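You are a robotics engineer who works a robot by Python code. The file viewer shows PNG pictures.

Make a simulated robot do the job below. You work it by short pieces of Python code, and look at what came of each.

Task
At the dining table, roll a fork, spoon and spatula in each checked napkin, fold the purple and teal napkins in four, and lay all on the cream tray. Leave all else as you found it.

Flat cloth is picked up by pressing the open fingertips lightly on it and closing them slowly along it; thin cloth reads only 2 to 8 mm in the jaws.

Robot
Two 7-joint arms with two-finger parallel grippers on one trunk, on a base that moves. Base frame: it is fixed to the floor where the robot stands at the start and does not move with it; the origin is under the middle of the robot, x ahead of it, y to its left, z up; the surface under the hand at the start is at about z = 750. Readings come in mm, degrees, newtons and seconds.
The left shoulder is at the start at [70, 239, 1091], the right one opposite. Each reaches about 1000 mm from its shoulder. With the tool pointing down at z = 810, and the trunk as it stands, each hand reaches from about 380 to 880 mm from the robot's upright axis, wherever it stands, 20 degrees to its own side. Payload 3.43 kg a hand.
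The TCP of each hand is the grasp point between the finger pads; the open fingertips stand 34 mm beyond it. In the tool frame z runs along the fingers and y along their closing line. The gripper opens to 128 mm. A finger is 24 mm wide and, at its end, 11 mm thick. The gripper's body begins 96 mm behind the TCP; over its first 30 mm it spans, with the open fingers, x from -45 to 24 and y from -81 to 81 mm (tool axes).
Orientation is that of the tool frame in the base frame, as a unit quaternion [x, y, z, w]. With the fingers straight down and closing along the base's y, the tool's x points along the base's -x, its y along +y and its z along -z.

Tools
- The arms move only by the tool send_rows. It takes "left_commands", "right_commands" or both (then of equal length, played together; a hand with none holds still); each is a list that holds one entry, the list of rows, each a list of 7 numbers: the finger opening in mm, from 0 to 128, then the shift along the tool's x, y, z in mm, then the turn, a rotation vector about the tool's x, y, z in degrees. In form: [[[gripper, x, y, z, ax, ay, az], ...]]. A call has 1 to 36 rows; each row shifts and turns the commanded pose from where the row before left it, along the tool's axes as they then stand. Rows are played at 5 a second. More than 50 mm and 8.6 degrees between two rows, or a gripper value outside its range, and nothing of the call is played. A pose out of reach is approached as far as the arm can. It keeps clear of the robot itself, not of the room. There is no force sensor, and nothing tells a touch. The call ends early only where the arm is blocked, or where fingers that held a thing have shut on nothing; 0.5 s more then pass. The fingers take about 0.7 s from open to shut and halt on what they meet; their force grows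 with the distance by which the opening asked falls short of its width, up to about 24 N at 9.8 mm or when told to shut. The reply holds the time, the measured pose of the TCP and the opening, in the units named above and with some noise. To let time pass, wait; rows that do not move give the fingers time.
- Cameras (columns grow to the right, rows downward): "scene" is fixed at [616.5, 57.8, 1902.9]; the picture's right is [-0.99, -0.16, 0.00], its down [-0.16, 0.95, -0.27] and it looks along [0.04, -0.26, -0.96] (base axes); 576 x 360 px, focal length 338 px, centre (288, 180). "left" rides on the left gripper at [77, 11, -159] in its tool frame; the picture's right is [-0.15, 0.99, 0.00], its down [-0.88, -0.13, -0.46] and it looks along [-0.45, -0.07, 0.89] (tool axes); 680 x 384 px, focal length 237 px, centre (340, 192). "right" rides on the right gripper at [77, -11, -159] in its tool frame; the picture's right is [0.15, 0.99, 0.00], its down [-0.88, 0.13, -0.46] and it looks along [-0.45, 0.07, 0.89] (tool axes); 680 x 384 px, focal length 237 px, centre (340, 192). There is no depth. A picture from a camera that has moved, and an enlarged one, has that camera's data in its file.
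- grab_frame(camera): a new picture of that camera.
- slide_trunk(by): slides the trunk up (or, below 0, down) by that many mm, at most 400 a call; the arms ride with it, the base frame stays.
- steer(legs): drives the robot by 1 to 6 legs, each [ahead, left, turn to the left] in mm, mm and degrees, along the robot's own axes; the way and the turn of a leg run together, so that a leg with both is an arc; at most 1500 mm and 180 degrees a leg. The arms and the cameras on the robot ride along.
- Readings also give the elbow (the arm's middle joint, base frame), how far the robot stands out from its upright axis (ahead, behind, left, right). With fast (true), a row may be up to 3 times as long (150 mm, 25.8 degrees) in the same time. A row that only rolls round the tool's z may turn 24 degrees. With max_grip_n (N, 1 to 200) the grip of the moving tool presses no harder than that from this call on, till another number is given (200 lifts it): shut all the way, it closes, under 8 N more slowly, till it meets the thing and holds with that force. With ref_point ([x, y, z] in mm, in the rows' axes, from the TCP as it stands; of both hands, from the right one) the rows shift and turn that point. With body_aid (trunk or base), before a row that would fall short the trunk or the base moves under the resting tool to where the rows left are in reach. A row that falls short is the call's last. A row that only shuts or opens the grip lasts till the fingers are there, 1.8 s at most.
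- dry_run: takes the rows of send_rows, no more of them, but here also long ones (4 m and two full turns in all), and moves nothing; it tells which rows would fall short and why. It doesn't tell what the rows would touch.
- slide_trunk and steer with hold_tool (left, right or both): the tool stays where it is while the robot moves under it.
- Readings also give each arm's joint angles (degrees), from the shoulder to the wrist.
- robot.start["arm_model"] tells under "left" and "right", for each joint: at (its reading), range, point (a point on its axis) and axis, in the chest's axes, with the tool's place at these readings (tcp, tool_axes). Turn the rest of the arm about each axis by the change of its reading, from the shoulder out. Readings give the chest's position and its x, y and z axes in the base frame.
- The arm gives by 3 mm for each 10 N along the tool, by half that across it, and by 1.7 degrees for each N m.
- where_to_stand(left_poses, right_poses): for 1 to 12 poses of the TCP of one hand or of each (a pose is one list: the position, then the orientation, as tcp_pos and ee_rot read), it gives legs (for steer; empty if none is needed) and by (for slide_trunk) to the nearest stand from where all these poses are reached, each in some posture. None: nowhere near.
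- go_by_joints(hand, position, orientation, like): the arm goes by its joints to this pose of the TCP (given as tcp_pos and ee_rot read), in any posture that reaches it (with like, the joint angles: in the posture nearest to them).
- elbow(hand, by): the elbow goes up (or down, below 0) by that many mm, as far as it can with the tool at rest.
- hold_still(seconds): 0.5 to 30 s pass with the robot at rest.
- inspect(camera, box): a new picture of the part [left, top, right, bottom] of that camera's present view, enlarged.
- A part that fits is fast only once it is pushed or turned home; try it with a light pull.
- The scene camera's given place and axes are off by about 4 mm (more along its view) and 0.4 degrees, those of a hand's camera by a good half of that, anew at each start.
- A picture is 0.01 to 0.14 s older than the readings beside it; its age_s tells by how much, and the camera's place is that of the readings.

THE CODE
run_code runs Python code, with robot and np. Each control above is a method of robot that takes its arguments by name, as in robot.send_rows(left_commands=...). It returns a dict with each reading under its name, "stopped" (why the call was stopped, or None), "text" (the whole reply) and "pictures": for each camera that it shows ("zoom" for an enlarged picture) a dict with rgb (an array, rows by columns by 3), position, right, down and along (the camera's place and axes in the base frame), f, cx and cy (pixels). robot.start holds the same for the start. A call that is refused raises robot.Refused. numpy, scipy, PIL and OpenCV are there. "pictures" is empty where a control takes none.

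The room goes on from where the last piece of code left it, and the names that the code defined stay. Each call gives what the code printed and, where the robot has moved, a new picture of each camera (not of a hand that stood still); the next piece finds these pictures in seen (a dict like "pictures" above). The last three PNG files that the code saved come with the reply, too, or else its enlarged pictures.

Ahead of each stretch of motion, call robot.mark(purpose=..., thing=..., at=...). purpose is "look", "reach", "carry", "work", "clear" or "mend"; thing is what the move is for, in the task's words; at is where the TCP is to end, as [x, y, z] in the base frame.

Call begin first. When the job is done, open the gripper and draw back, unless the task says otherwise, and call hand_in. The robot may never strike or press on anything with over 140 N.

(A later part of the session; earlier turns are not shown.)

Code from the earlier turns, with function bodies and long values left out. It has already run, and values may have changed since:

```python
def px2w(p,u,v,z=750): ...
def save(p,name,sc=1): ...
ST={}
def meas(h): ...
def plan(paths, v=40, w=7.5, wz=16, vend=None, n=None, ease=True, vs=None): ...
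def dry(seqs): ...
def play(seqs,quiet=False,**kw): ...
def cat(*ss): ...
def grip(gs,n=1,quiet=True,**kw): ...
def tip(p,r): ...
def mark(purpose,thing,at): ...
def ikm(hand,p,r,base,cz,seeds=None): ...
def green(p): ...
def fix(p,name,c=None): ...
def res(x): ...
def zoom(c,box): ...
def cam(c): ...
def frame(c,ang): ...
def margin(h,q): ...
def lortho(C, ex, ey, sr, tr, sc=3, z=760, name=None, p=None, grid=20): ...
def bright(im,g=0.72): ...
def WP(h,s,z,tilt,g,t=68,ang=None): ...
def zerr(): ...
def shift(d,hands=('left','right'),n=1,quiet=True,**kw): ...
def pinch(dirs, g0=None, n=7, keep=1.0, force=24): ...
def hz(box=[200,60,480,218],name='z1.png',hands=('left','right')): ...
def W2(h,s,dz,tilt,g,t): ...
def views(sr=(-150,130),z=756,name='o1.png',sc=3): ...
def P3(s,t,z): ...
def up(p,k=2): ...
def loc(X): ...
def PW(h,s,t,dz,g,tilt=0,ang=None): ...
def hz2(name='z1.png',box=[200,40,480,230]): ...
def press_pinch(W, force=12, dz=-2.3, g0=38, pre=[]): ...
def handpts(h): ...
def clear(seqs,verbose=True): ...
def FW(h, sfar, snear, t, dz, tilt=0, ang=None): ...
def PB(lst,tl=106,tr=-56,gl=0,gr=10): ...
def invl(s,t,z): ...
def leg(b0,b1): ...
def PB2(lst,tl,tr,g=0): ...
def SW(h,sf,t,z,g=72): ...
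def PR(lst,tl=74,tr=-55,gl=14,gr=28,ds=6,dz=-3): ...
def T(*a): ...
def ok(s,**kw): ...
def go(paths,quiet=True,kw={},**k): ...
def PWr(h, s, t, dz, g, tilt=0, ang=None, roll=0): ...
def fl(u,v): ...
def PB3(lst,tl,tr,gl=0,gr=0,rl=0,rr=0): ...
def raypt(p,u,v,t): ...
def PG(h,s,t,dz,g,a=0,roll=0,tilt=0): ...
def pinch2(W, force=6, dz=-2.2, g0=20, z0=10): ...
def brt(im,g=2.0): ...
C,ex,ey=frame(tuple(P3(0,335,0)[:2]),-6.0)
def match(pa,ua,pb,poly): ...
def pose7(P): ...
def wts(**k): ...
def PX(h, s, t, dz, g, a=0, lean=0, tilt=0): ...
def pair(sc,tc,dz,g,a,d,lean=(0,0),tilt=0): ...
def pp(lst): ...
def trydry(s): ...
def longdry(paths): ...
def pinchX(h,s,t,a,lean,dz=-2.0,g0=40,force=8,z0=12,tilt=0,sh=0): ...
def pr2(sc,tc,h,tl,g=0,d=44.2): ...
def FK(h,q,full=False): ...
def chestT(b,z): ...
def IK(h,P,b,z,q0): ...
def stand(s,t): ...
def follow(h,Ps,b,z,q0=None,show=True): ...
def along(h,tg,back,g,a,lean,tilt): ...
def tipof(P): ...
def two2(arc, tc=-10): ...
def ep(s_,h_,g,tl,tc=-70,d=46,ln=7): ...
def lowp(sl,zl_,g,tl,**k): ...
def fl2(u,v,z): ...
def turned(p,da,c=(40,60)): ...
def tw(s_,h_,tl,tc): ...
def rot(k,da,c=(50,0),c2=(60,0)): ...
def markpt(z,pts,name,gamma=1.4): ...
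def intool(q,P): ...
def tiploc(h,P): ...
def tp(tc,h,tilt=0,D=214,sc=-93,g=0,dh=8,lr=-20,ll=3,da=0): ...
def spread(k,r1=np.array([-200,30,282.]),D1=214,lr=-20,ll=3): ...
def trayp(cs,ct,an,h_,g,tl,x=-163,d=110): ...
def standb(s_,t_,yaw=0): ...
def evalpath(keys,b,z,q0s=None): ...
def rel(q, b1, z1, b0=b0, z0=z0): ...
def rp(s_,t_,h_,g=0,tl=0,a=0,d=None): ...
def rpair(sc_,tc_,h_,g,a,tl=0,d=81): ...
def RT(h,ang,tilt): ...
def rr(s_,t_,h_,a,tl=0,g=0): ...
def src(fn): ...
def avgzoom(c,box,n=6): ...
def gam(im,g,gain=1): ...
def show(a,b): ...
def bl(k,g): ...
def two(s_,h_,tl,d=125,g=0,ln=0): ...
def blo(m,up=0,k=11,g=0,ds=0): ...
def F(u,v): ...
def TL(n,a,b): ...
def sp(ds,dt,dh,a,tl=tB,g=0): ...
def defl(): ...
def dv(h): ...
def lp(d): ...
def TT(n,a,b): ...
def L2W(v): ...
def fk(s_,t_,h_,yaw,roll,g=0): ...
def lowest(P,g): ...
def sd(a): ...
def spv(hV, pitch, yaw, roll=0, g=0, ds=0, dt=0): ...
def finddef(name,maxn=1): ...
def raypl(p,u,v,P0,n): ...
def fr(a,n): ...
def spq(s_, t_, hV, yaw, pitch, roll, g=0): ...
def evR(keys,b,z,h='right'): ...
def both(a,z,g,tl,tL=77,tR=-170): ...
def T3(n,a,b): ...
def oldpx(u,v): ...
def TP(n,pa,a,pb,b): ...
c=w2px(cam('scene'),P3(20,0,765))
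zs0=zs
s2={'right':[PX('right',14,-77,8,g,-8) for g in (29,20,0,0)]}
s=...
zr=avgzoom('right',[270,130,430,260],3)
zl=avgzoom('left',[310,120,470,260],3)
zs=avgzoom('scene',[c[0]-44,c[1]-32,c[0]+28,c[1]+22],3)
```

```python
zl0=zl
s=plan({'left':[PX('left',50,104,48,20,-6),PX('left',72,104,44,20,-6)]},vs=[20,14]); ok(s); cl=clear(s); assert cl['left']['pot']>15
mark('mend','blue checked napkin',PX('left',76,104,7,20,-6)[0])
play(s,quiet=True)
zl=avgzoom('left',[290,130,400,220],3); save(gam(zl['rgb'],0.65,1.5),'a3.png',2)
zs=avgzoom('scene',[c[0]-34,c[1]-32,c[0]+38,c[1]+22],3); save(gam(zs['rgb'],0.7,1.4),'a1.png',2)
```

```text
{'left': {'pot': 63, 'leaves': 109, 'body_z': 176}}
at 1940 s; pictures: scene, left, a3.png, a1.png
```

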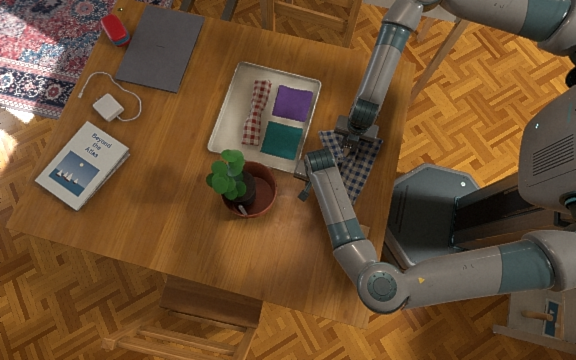

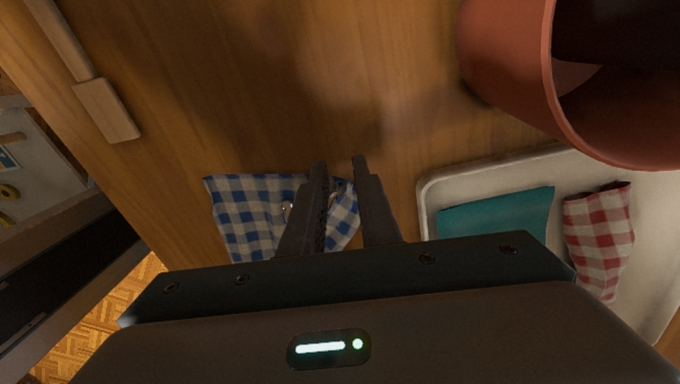

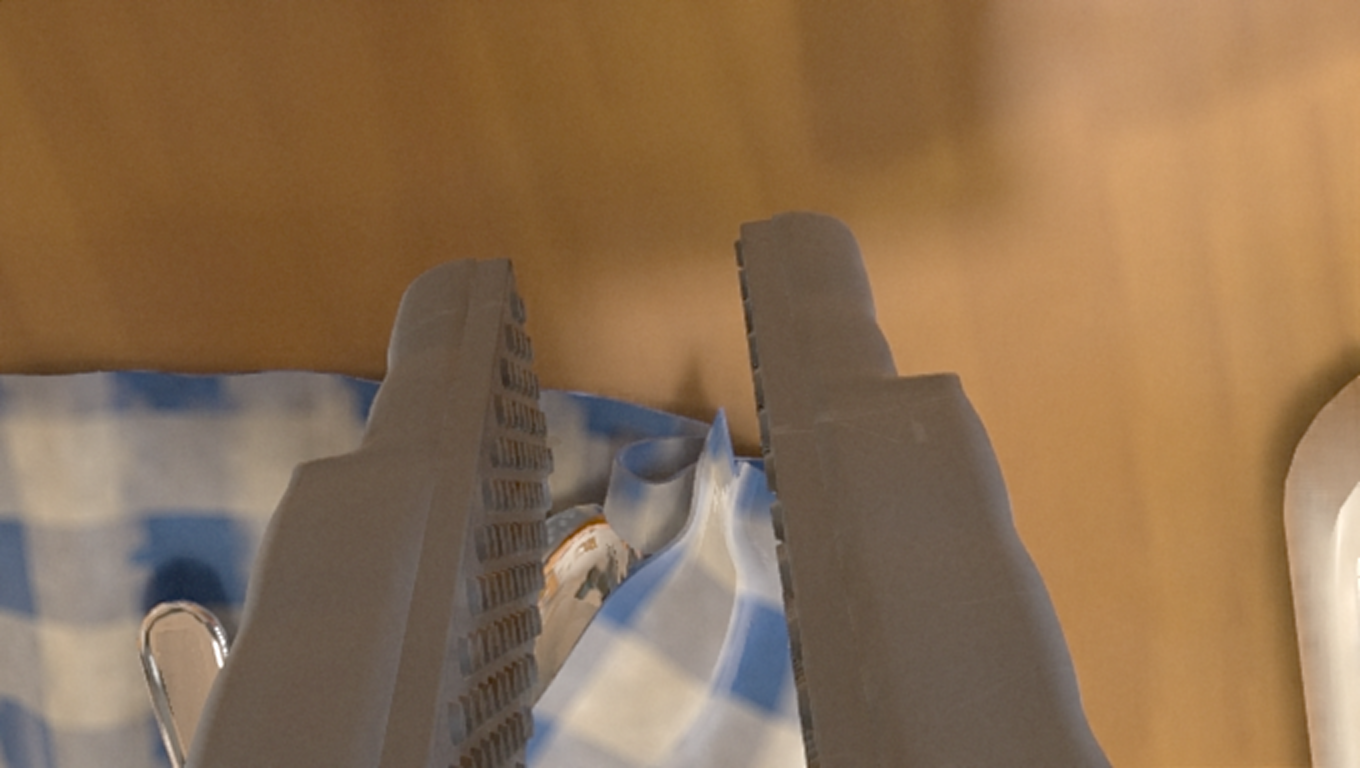

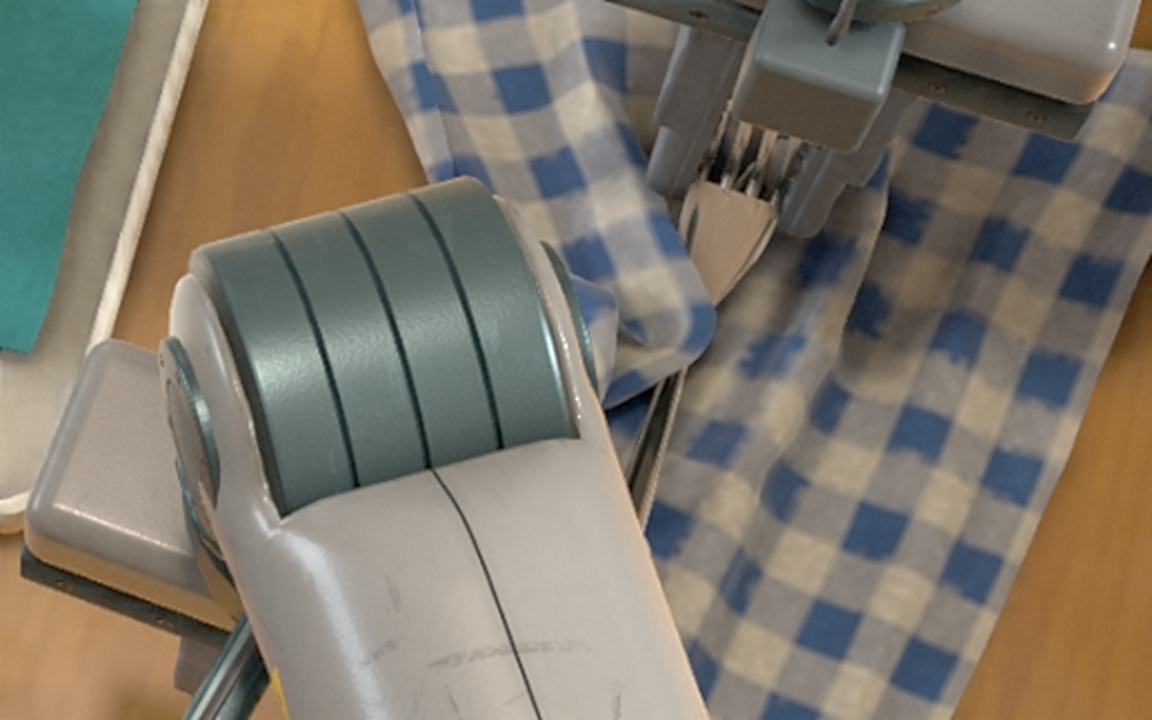

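```python
for n in ['PX','pinch2','plan','play','go','TP','clear','dv','lortho','avgzoom','zoom','cam','save','tile','mark','sync','upd','lowest']:
    try:
        print(finddef(n))
    except Exception as e:
        print(n,e)
```

```text
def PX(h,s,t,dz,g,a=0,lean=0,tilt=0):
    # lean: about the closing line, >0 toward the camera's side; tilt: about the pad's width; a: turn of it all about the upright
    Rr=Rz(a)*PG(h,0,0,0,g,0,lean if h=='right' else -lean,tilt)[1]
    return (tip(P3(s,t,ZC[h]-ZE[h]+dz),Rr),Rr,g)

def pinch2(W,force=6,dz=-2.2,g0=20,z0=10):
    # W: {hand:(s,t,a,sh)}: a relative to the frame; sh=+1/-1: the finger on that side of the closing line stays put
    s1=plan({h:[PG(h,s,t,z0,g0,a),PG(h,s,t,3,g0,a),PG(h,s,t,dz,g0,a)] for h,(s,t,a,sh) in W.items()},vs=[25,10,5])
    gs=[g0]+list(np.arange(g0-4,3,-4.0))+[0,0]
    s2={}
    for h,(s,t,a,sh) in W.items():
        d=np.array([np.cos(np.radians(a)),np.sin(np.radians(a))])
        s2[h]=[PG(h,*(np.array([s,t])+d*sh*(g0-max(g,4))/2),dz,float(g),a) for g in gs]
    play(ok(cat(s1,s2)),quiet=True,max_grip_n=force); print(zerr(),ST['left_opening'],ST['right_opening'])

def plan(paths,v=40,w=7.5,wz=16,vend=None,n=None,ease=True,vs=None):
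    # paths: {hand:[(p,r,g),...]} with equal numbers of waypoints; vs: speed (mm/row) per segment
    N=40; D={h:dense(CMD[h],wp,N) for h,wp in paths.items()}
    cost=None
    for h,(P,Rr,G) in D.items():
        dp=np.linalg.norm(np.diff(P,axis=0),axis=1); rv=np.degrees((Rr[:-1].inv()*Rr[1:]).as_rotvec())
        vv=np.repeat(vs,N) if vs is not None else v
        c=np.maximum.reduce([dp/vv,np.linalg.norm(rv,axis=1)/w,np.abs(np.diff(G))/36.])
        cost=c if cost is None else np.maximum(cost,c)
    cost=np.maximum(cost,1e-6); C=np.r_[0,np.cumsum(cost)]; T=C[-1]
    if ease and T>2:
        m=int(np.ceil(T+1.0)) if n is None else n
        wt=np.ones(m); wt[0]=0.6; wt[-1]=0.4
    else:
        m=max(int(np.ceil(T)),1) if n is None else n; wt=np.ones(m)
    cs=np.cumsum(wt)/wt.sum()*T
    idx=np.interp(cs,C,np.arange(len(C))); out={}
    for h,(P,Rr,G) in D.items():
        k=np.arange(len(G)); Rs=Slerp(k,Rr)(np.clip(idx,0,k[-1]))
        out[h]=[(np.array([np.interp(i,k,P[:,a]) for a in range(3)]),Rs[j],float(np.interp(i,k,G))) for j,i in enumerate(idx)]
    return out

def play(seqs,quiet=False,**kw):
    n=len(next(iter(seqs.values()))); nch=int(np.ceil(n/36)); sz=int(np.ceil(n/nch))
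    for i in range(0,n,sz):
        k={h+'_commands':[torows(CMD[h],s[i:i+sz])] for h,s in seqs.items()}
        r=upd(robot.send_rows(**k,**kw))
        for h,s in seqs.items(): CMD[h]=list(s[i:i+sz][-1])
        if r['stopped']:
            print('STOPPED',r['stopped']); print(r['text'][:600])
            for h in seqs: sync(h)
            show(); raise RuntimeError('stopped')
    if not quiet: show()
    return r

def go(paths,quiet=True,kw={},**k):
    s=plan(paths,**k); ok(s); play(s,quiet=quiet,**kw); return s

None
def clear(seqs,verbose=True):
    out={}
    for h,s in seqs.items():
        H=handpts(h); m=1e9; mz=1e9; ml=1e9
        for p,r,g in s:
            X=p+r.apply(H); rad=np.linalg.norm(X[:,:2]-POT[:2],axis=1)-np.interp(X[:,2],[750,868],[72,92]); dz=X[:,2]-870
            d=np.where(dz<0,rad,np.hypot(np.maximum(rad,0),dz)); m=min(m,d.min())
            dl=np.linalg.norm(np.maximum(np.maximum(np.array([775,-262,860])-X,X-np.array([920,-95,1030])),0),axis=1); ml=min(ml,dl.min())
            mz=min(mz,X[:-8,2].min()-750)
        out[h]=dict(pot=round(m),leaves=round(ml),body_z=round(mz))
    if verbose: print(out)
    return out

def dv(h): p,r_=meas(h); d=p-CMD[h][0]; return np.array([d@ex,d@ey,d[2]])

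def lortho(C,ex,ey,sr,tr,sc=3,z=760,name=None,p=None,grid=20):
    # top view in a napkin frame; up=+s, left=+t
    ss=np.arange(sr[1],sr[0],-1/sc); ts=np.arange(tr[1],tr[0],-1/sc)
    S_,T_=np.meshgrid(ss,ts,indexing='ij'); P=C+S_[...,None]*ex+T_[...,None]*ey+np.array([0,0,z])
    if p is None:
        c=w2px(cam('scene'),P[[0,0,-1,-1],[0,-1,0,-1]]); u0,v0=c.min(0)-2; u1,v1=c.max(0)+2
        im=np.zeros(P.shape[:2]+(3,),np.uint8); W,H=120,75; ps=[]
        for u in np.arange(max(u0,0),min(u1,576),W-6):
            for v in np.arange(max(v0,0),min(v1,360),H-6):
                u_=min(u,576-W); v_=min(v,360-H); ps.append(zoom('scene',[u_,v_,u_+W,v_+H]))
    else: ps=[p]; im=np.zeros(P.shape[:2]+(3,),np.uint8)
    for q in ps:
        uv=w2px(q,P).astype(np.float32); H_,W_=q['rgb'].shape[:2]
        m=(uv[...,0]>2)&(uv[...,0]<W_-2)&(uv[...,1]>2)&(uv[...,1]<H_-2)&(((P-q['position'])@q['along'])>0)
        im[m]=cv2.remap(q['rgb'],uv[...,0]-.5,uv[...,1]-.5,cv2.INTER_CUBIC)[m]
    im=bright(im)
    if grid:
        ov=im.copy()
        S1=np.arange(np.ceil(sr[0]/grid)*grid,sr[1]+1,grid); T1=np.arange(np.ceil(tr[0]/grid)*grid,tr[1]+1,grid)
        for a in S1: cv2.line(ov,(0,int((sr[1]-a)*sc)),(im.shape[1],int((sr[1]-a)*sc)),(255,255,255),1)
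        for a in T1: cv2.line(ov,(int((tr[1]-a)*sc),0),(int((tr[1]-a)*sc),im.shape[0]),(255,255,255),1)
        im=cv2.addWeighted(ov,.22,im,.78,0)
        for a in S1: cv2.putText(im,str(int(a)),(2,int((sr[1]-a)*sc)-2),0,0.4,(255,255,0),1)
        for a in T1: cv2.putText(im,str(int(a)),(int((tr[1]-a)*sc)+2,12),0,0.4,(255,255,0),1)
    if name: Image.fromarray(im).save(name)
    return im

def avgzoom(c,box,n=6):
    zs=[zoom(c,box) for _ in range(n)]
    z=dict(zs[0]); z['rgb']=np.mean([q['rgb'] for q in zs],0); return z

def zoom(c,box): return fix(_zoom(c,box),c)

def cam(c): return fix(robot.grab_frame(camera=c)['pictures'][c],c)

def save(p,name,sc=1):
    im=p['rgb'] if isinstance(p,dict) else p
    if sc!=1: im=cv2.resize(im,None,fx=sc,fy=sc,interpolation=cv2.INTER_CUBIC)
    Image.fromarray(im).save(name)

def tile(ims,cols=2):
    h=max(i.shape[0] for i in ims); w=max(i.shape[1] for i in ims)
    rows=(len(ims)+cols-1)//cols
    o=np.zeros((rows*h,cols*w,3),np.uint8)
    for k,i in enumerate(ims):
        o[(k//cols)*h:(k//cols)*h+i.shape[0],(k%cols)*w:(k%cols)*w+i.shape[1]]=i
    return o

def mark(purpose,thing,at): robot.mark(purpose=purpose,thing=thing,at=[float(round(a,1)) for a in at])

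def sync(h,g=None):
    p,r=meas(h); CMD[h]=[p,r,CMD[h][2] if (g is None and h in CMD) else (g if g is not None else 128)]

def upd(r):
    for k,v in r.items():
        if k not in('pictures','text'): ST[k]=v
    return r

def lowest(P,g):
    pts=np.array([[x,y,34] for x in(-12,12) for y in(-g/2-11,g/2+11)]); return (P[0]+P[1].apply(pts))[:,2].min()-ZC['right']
at 1940 s; pictures: none, as the robot has not moved
```

```python
print(finddef('gam')); print(finddef('PG'))
import inspect
pl=cam('left'); pr=cam('right')
save(gam(pl['rgb']) if 'gam' in globals() else pl,'l.png',2); save(gam(pr['rgb']),'r.png',2)
lortho(C,ex,ey,(-220,200),(-330,340),sc=2,z=756,name='o.png')
print(tipof('left') if True else 0, ST['left_opening'],ST['right_opening'])
```

```text
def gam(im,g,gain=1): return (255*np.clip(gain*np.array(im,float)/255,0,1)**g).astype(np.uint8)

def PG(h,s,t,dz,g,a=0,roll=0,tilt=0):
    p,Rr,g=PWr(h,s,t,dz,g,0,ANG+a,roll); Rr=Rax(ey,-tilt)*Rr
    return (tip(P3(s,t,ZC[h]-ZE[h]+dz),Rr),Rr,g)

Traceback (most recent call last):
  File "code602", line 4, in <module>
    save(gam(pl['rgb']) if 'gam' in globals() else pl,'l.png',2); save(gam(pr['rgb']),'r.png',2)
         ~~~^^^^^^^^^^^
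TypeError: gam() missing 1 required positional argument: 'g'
at 1940 s; pictures: none, as the robot has not moved
```

```python
save(gam(pl['rgb'],0.8),'l.png',2); save(gam(pr['rgb'],0.8),'r.png',2)
lortho(C,ex,ey,(-220,200),(-330,340),sc=2,z=756,name='o.png')
print(ST['left_opening'],ST['right_opening'])
```

```text
21.8 24.1
at 1940 s; pictures: l.png, r.png, o.png
```

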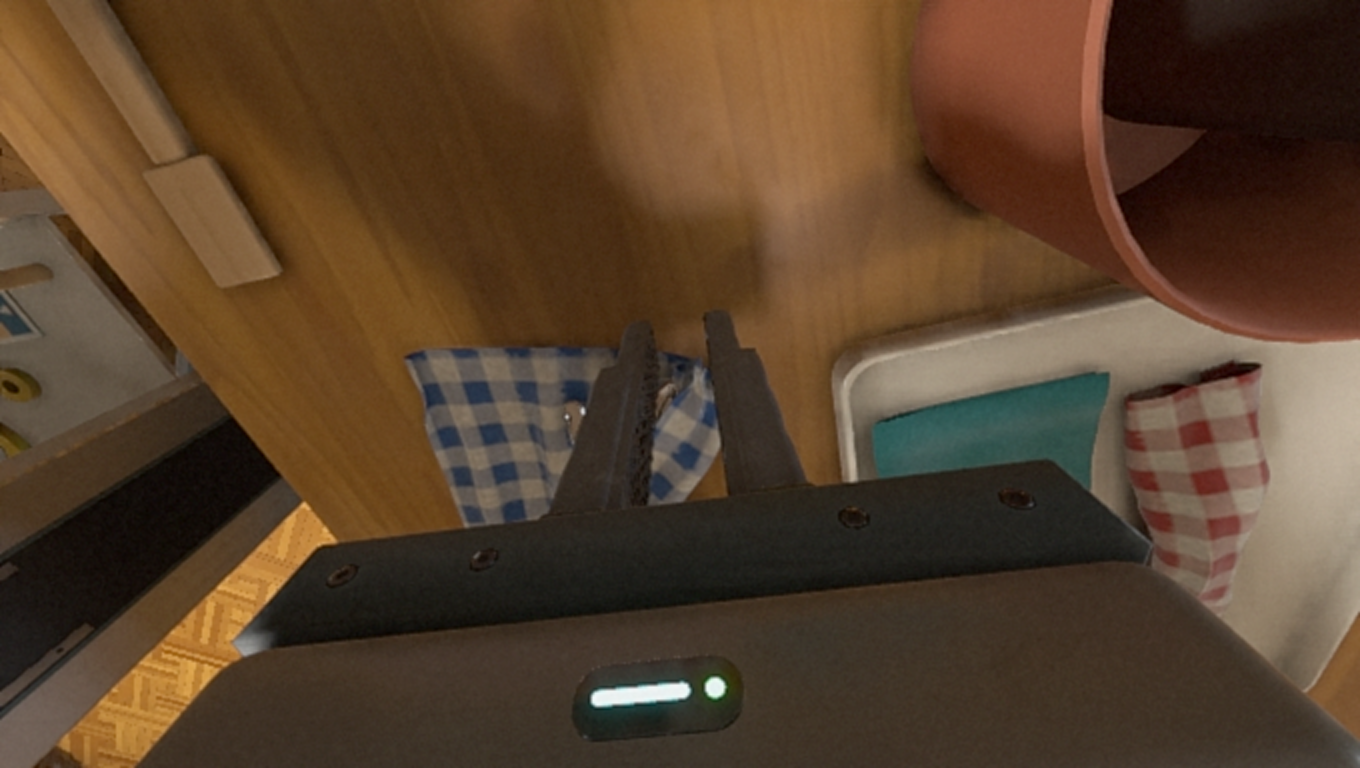

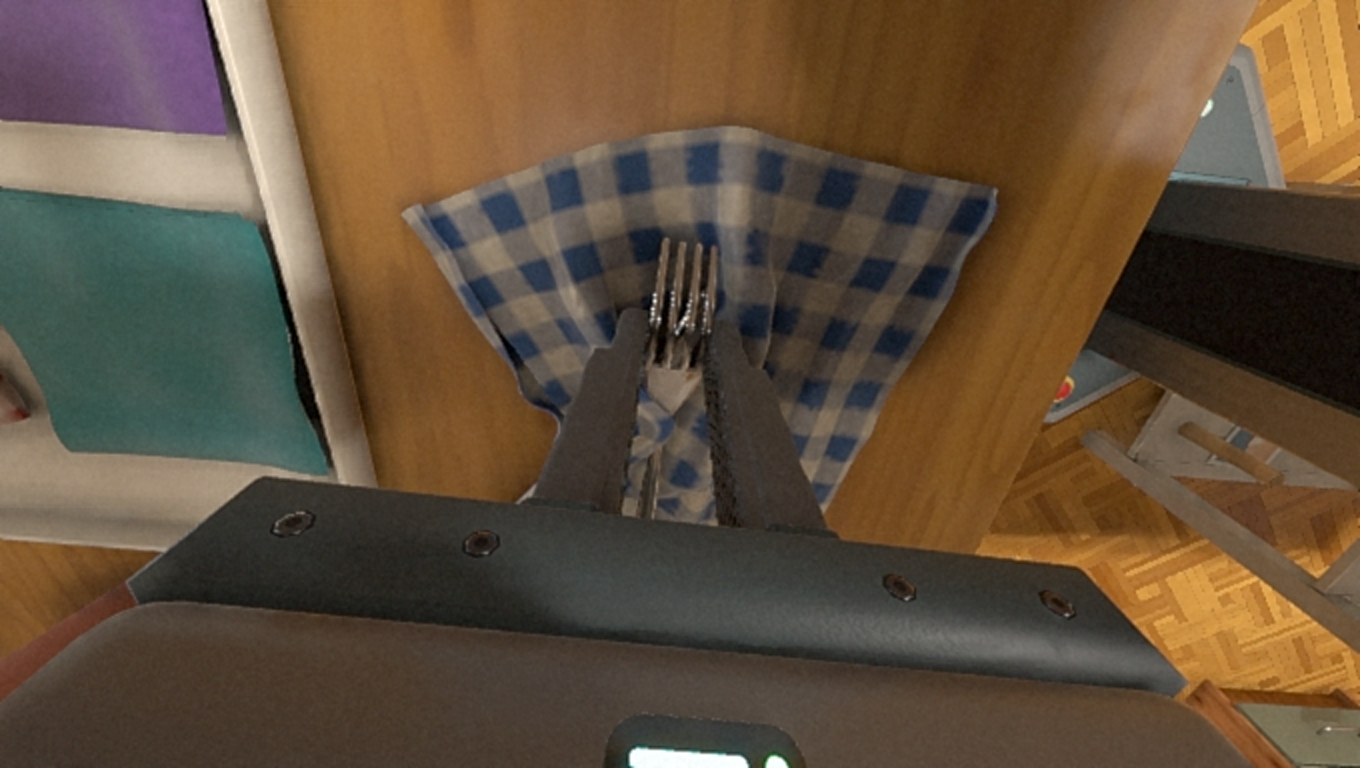

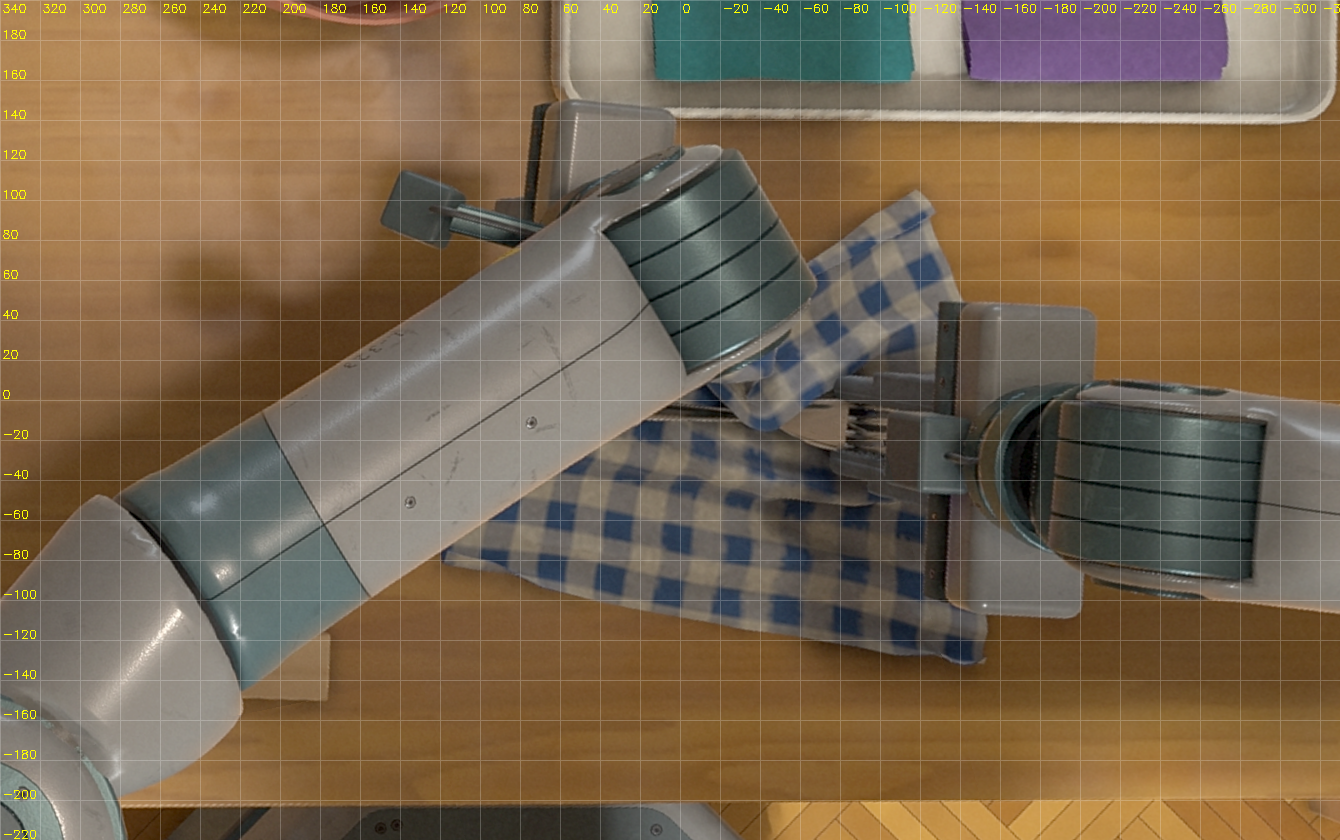

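```python
z1=avgzoom('left',[280,140,400,260],4); save(gam(z1['rgb'],0.7),'a.png',2 if z1['rgb'].shape[1]<700 else 1)
z2=avgzoom('right',[280,140,400,270],4); save(gam(z2['rgb'],0.7),'b.png',2 if z2['rgb'].shape[1]<700 else 1)
lortho(C,ex,ey,(-70,70),(-120,60),sc=6,z=770,name='o.png')
print(z1['rgb'].shape,z2['rgb'].shape)
try: print(TP('c',zl0,(783,192),zl,(722,407)))
except Exception as e: print(e)
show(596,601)
```

```text
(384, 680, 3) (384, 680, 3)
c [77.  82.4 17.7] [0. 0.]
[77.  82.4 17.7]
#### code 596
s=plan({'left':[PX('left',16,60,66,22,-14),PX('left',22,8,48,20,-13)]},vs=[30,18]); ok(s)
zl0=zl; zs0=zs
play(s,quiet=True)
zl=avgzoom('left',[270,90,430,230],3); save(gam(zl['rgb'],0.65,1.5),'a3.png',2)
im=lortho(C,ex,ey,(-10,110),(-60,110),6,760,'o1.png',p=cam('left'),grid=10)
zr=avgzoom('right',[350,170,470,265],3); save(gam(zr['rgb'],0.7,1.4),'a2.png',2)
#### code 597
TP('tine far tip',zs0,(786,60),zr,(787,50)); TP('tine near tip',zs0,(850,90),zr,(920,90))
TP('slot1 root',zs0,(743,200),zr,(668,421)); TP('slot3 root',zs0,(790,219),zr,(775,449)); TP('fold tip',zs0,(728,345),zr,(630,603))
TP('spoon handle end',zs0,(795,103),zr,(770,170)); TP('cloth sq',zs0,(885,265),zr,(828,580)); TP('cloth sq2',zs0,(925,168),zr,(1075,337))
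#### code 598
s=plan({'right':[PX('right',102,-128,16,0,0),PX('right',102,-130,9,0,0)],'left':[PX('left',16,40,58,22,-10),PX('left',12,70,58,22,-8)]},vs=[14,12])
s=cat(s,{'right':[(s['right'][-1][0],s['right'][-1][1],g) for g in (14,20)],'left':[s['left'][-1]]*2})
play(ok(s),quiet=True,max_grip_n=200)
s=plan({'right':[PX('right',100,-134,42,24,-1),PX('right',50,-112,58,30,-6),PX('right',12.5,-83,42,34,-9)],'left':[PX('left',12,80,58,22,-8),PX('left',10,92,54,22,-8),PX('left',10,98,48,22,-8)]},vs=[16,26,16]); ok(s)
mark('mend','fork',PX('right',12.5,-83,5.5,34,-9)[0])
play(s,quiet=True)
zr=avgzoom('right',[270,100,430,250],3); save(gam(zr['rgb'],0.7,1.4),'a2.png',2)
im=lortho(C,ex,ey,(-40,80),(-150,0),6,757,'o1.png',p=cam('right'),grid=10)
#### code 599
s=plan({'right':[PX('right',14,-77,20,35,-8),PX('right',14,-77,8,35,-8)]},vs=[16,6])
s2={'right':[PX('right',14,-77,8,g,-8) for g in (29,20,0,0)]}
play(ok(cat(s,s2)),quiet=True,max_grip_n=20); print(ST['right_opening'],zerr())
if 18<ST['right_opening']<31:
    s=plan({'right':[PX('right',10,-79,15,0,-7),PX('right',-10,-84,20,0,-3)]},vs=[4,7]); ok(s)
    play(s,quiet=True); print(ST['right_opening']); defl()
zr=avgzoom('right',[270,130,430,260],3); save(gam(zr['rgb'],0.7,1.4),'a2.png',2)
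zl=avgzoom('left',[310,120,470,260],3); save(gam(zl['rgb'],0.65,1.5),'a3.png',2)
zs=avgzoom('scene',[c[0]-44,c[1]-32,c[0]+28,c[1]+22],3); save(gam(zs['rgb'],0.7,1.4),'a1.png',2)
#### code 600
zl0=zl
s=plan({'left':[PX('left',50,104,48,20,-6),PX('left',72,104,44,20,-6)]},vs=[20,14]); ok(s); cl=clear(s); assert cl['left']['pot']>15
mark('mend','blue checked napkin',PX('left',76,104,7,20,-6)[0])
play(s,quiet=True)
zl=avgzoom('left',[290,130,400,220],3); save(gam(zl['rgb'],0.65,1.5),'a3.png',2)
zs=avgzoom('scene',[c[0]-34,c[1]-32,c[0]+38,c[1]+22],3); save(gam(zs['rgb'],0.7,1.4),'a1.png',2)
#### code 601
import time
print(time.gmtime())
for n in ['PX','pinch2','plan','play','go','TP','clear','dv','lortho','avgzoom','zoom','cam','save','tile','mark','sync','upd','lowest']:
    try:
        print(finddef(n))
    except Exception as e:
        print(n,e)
at 1940 s; pictures: a.png, b.png, o.png
```

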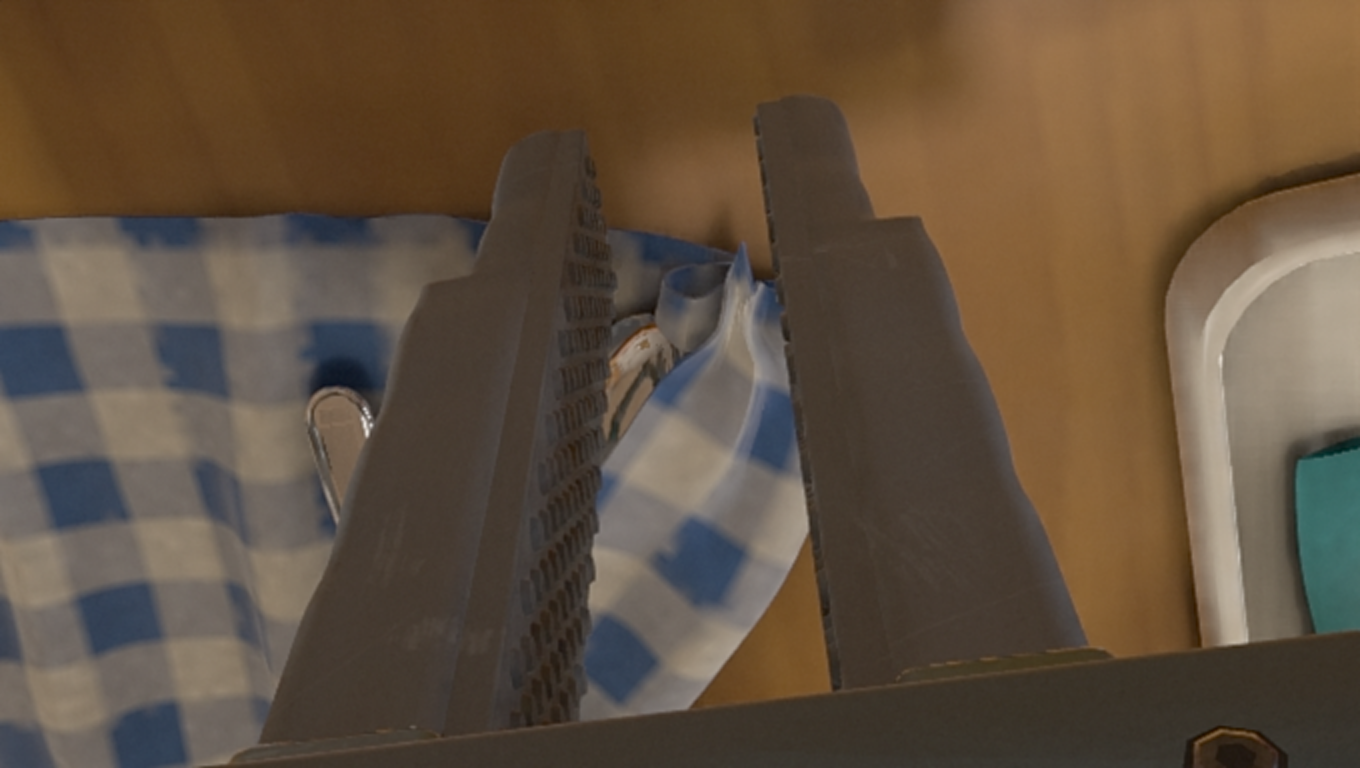

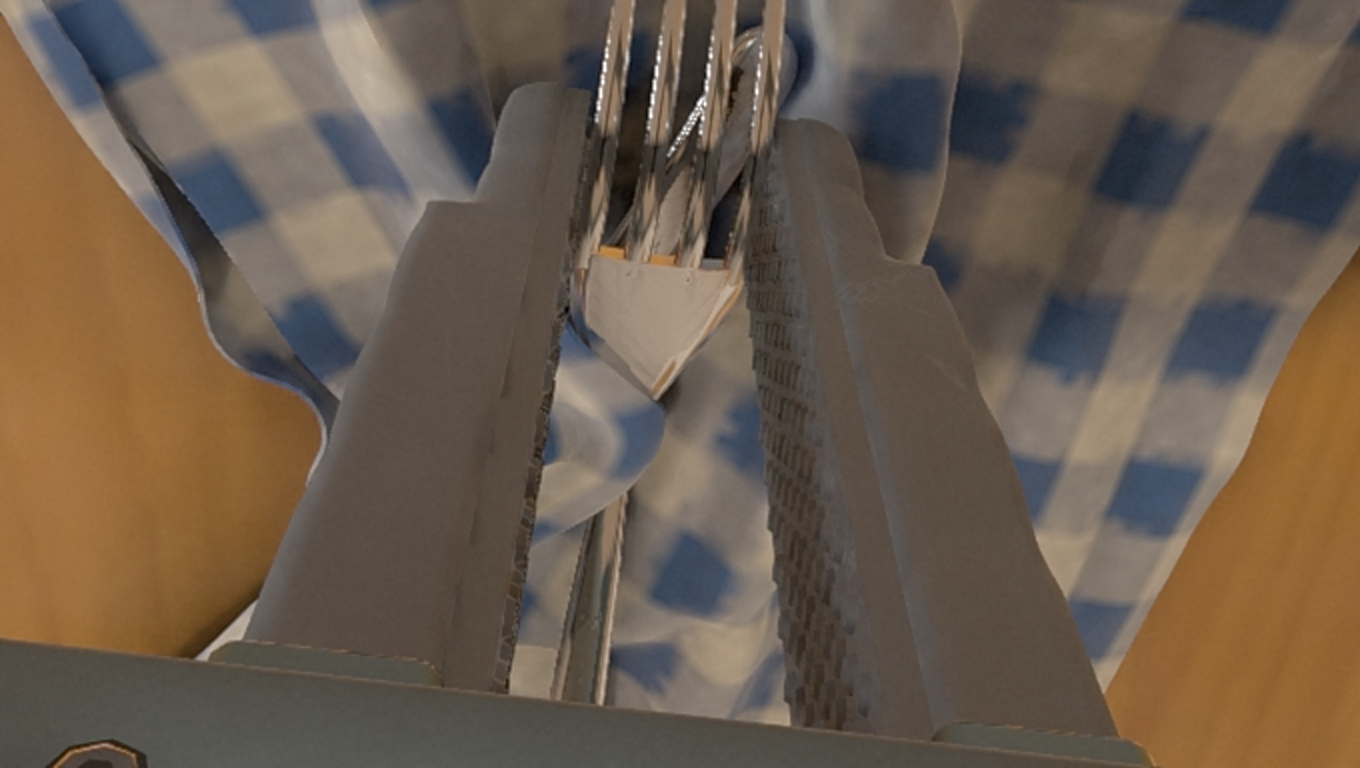

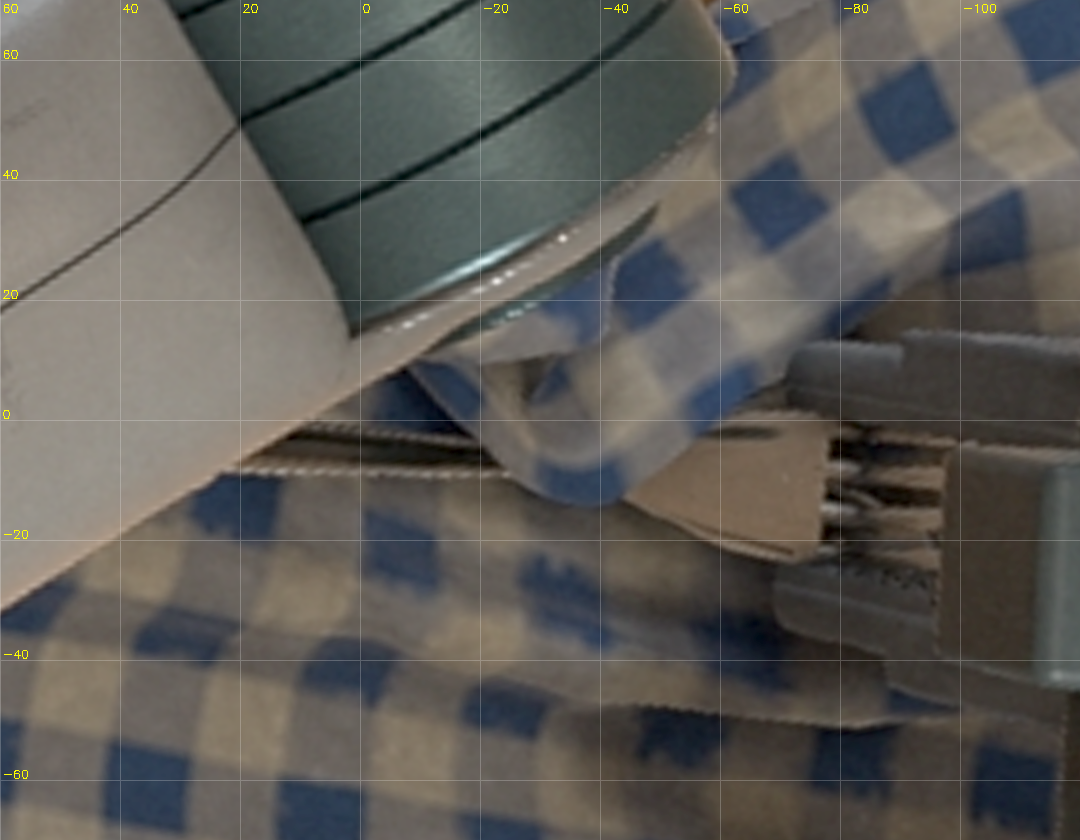

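```python
print(finddef('T')); print(finddef('TT')); 
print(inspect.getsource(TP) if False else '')
for h in (0,5,10,15,18,22,26):
    print(h, loc(px2w(z1,742/2,243/2,750+h)) if True else '')
save(gam(zl0['rgb'],0.65,1.5),'a.png',2); save(gam(zl['rgb'],0.65,1.5),'b.png',2)
```

```text
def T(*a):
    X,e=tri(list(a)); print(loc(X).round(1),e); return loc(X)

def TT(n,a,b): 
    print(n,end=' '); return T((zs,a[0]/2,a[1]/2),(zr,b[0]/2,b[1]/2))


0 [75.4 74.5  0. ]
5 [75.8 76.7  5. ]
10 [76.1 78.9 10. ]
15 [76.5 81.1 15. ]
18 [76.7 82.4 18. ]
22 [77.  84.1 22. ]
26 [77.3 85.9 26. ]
at 1940 s; pictures: a.png, b.png
```

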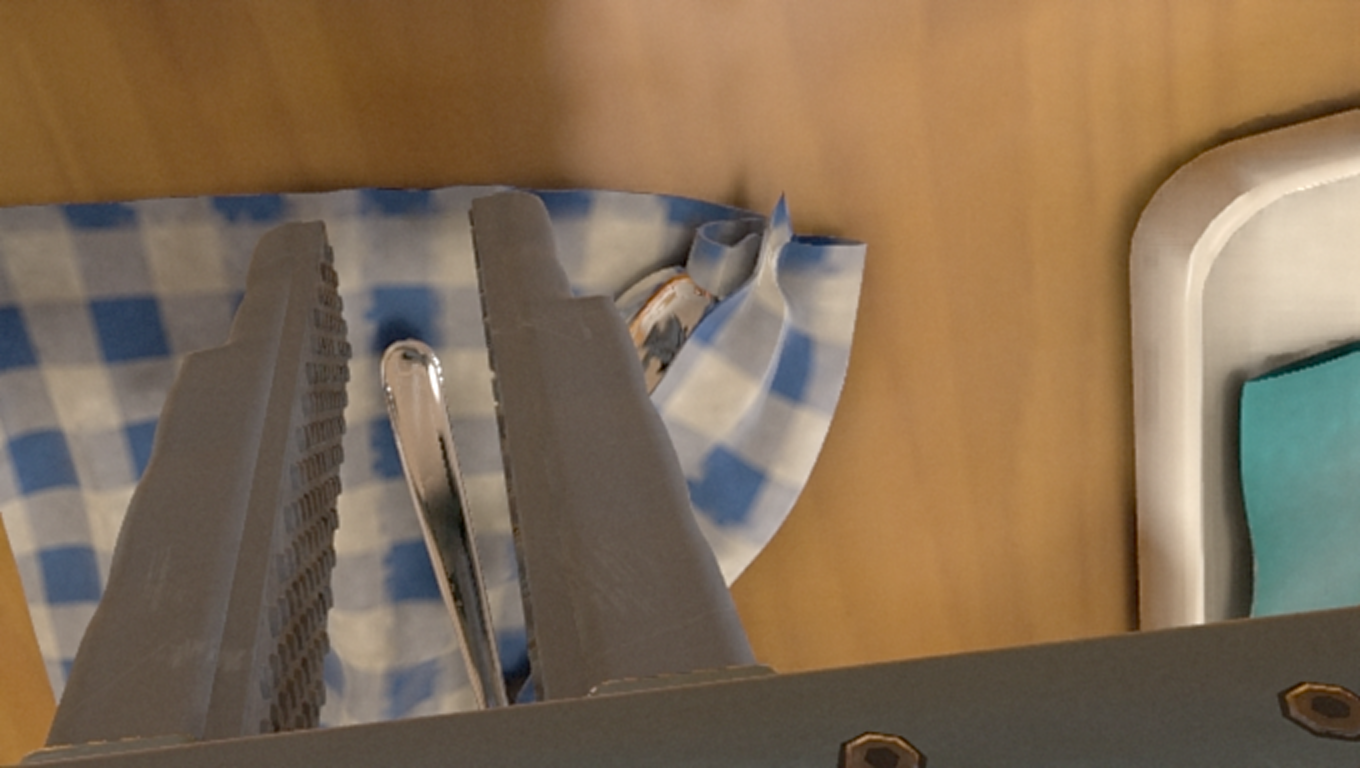

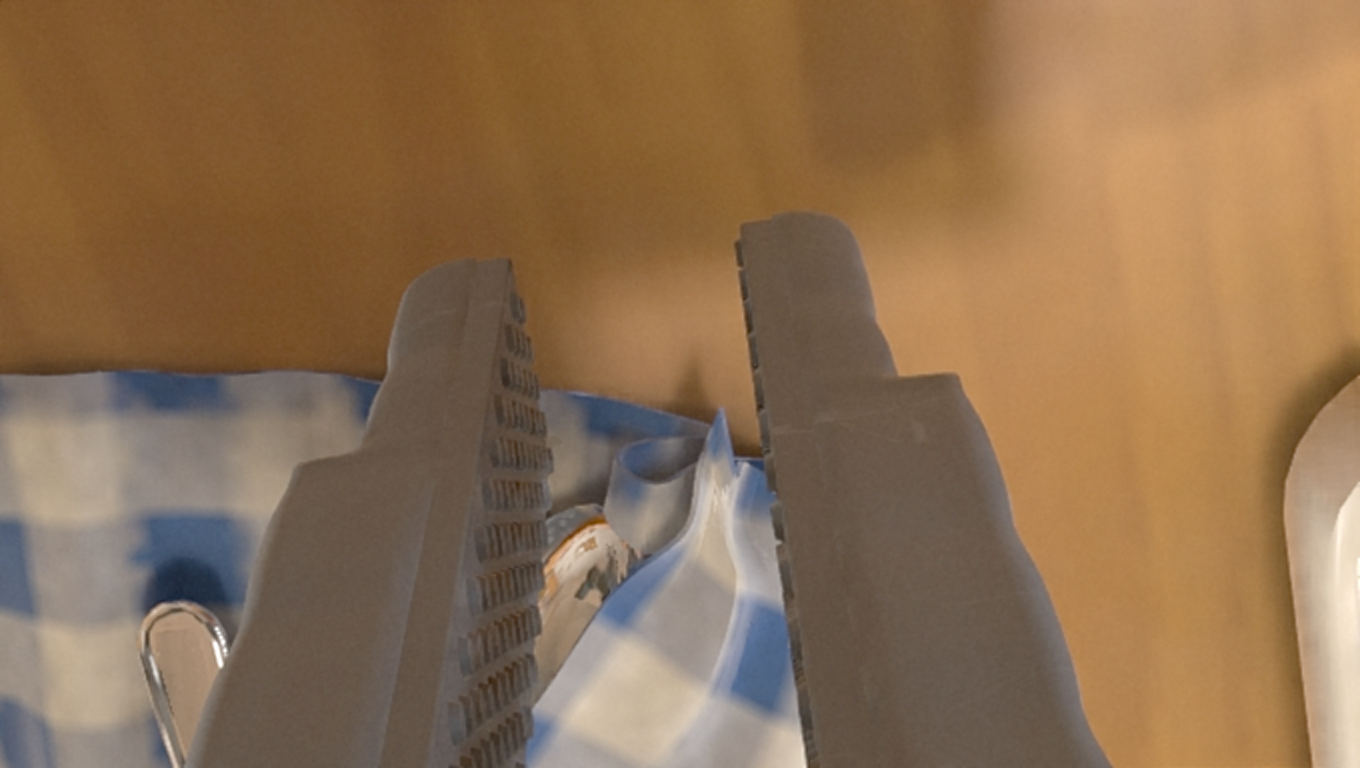

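```python
TP('pleat',zl0,(703,224),zl,(622,447)); TP('spoon tip',zl0,(682,277),zl,(598,519)); TP('fork end',zl0,(408,341),zl,(180,603))
TP('crease foot',zl0,(793,238),zl,(736,460)); TP('crease mid',zl0,(768,278),zl,(716,505)); TP('blue sq',zl0,(703,335),zl,(622,600))
for h in (0,2,5,10): print(h,loc(px2w(zl0,865/2,243/2,750+h)),loc(px2w(zl0,760/2,215/2,750+h)),loc(px2w(zl0,660/2,196/2,750+h)))
```

```text
pleat [63.  77.1 10. ] [0.2 0.2]
spoon tip [57.2 67.2  8.6] [0. 0.]
fork end [ 2.8 71.6 14.1] [0. 0.]
crease foot [77.1 74.4 18.3] [0.9 0.9]
crease mid [72.6 64.9 10.8] [1.4 1.4]
blue sq [58.1 57.5 14.7] [0.6 0.6]
0 [94.5 60.2  0. ] [75.4 71.9  0. ] [57.2 81.4  0. ]
2 [94.  61.1  2. ] [75.  72.8  2. ] [57.  82.1  2. ]
5 [93.2 62.5  5. ] [74.5 74.   5. ] [56.7 83.3  5. ]
10 [91.9 64.8 10. ] [73.6 76.1 10. ] [56.2 85.2 10. ]
at 1940 s; pictures: none, as the robot has not moved
```

```python
s=plan({'left':[PX('left',75.5,82,26,20,-8),PX('left',75.5,79,9,20,-8)]},vs=[16,7])
s2={'left':[PX('left',75.5,79,9,g,-8) for g in (14,8,0,0)]}
s=cat(s,s2); ok(s); clear(s)
mark('mend','blue checked napkin',PX('left',75.5,79,9,20,-8)[0])
play(s,quiet=True,max_grip_n=14); print(ST['left_opening'],ST['right_opening'],dv('left'),dv('right'))
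zl=avgzoom('left',[280,130,400,220],3); save(gam(zl['rgb'],0.65,1.5),'a.png',2)
```

```text
{'left': {'pot': 47, 'leaves': 107, 'body_z': 140}}
2.0 24.1 [0.01711728 1.07848782 1.2       ] [ 0.18372014  0.16076049 -0.7       ]
at 1944 s; pictures: scene, left, a.png
```

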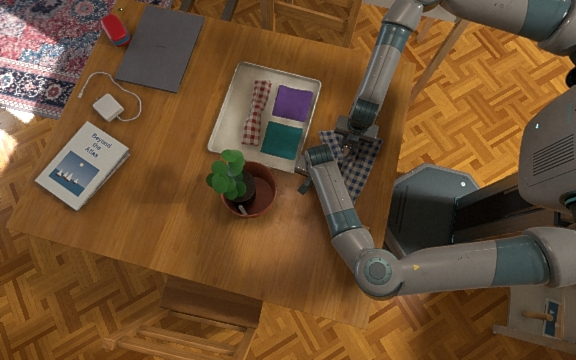

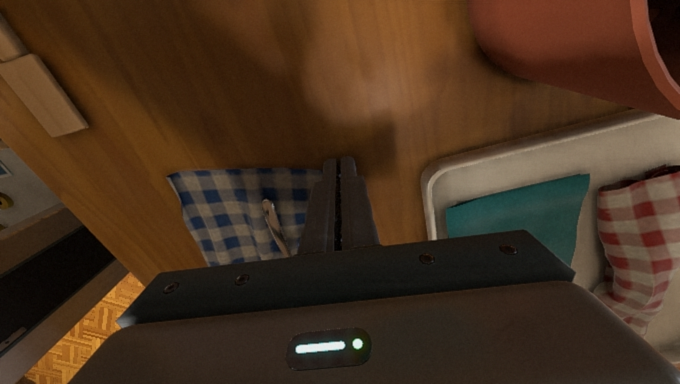

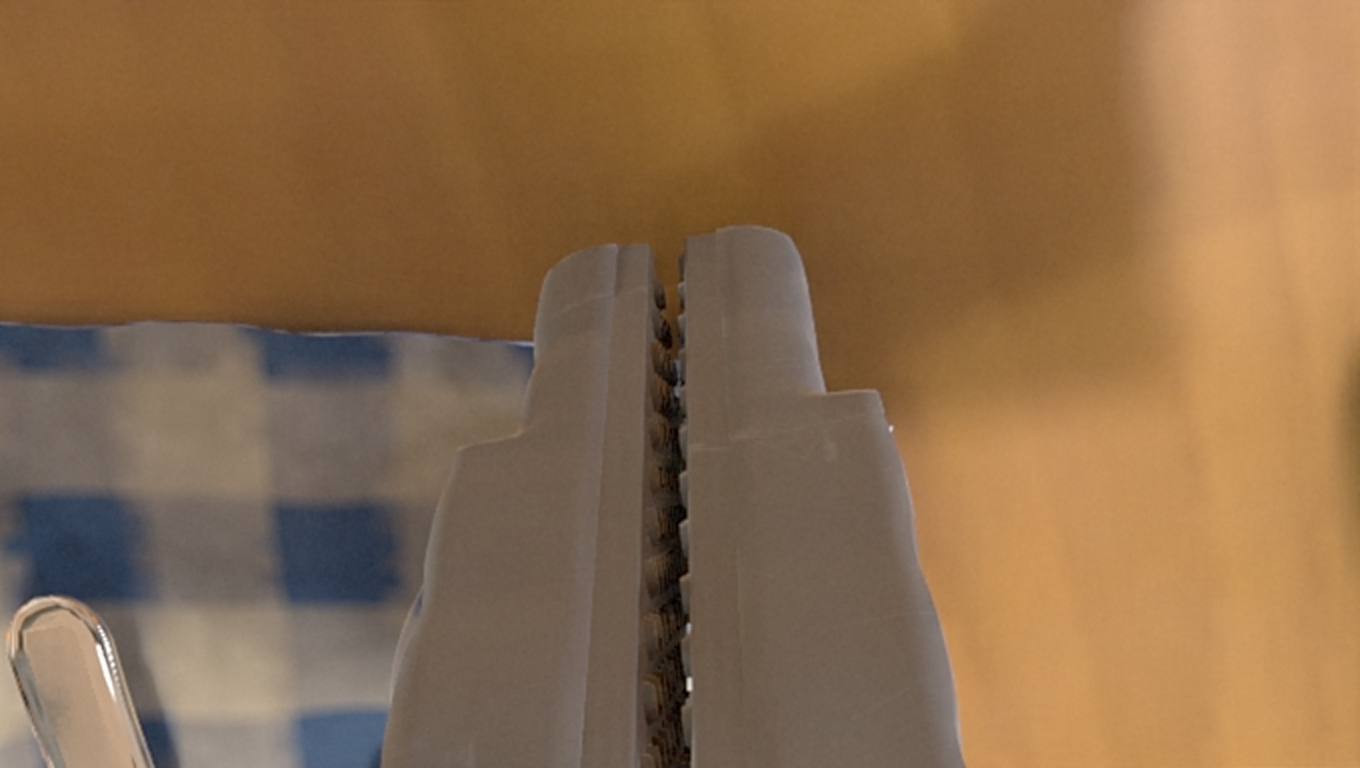

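```python
s=plan({'left':[PX('left',76,84,24,0,-8),PX('left',76,90,32,0,-12)],'right':[PX('right',-10,-84,22,0,-6),PX('right',-12,-96,24,0,-12)]},vs=[7,6]); ok(s); clear(s)
mark('mend','fork',PX('right',-30,-200,24,0,-12)[0])
play(s,quiet=True); print(ST['left_opening'],ST['right_opening'],dv('left').round(1),dv('right').round(1))
zl=avgzoom('left',[260,130,420,260],3); save(gam(zl['rgb'],0.65,1.5),'a.png',2)
zr=avgzoom('right',[260,130,420,270],3); save(gam(zr['rgb'],0.7,1.4),'b.png',2)
lortho(C,ex,ey,(-100,120),(-180,100),sc=4,z=770,name='o.png')
```

```text
{'left': {'pot': 48, 'leaves': 106, 'body_z': 144}, 'right': {'pot': 218, 'leaves': 252, 'body_z': 149}}
2.0 24.1 [-0.6  0.4  1.3] [ 0.5 -0.1 -0.8]
at 1945 s; pictures: scene, right, left, a.png, b.png, o.png
```

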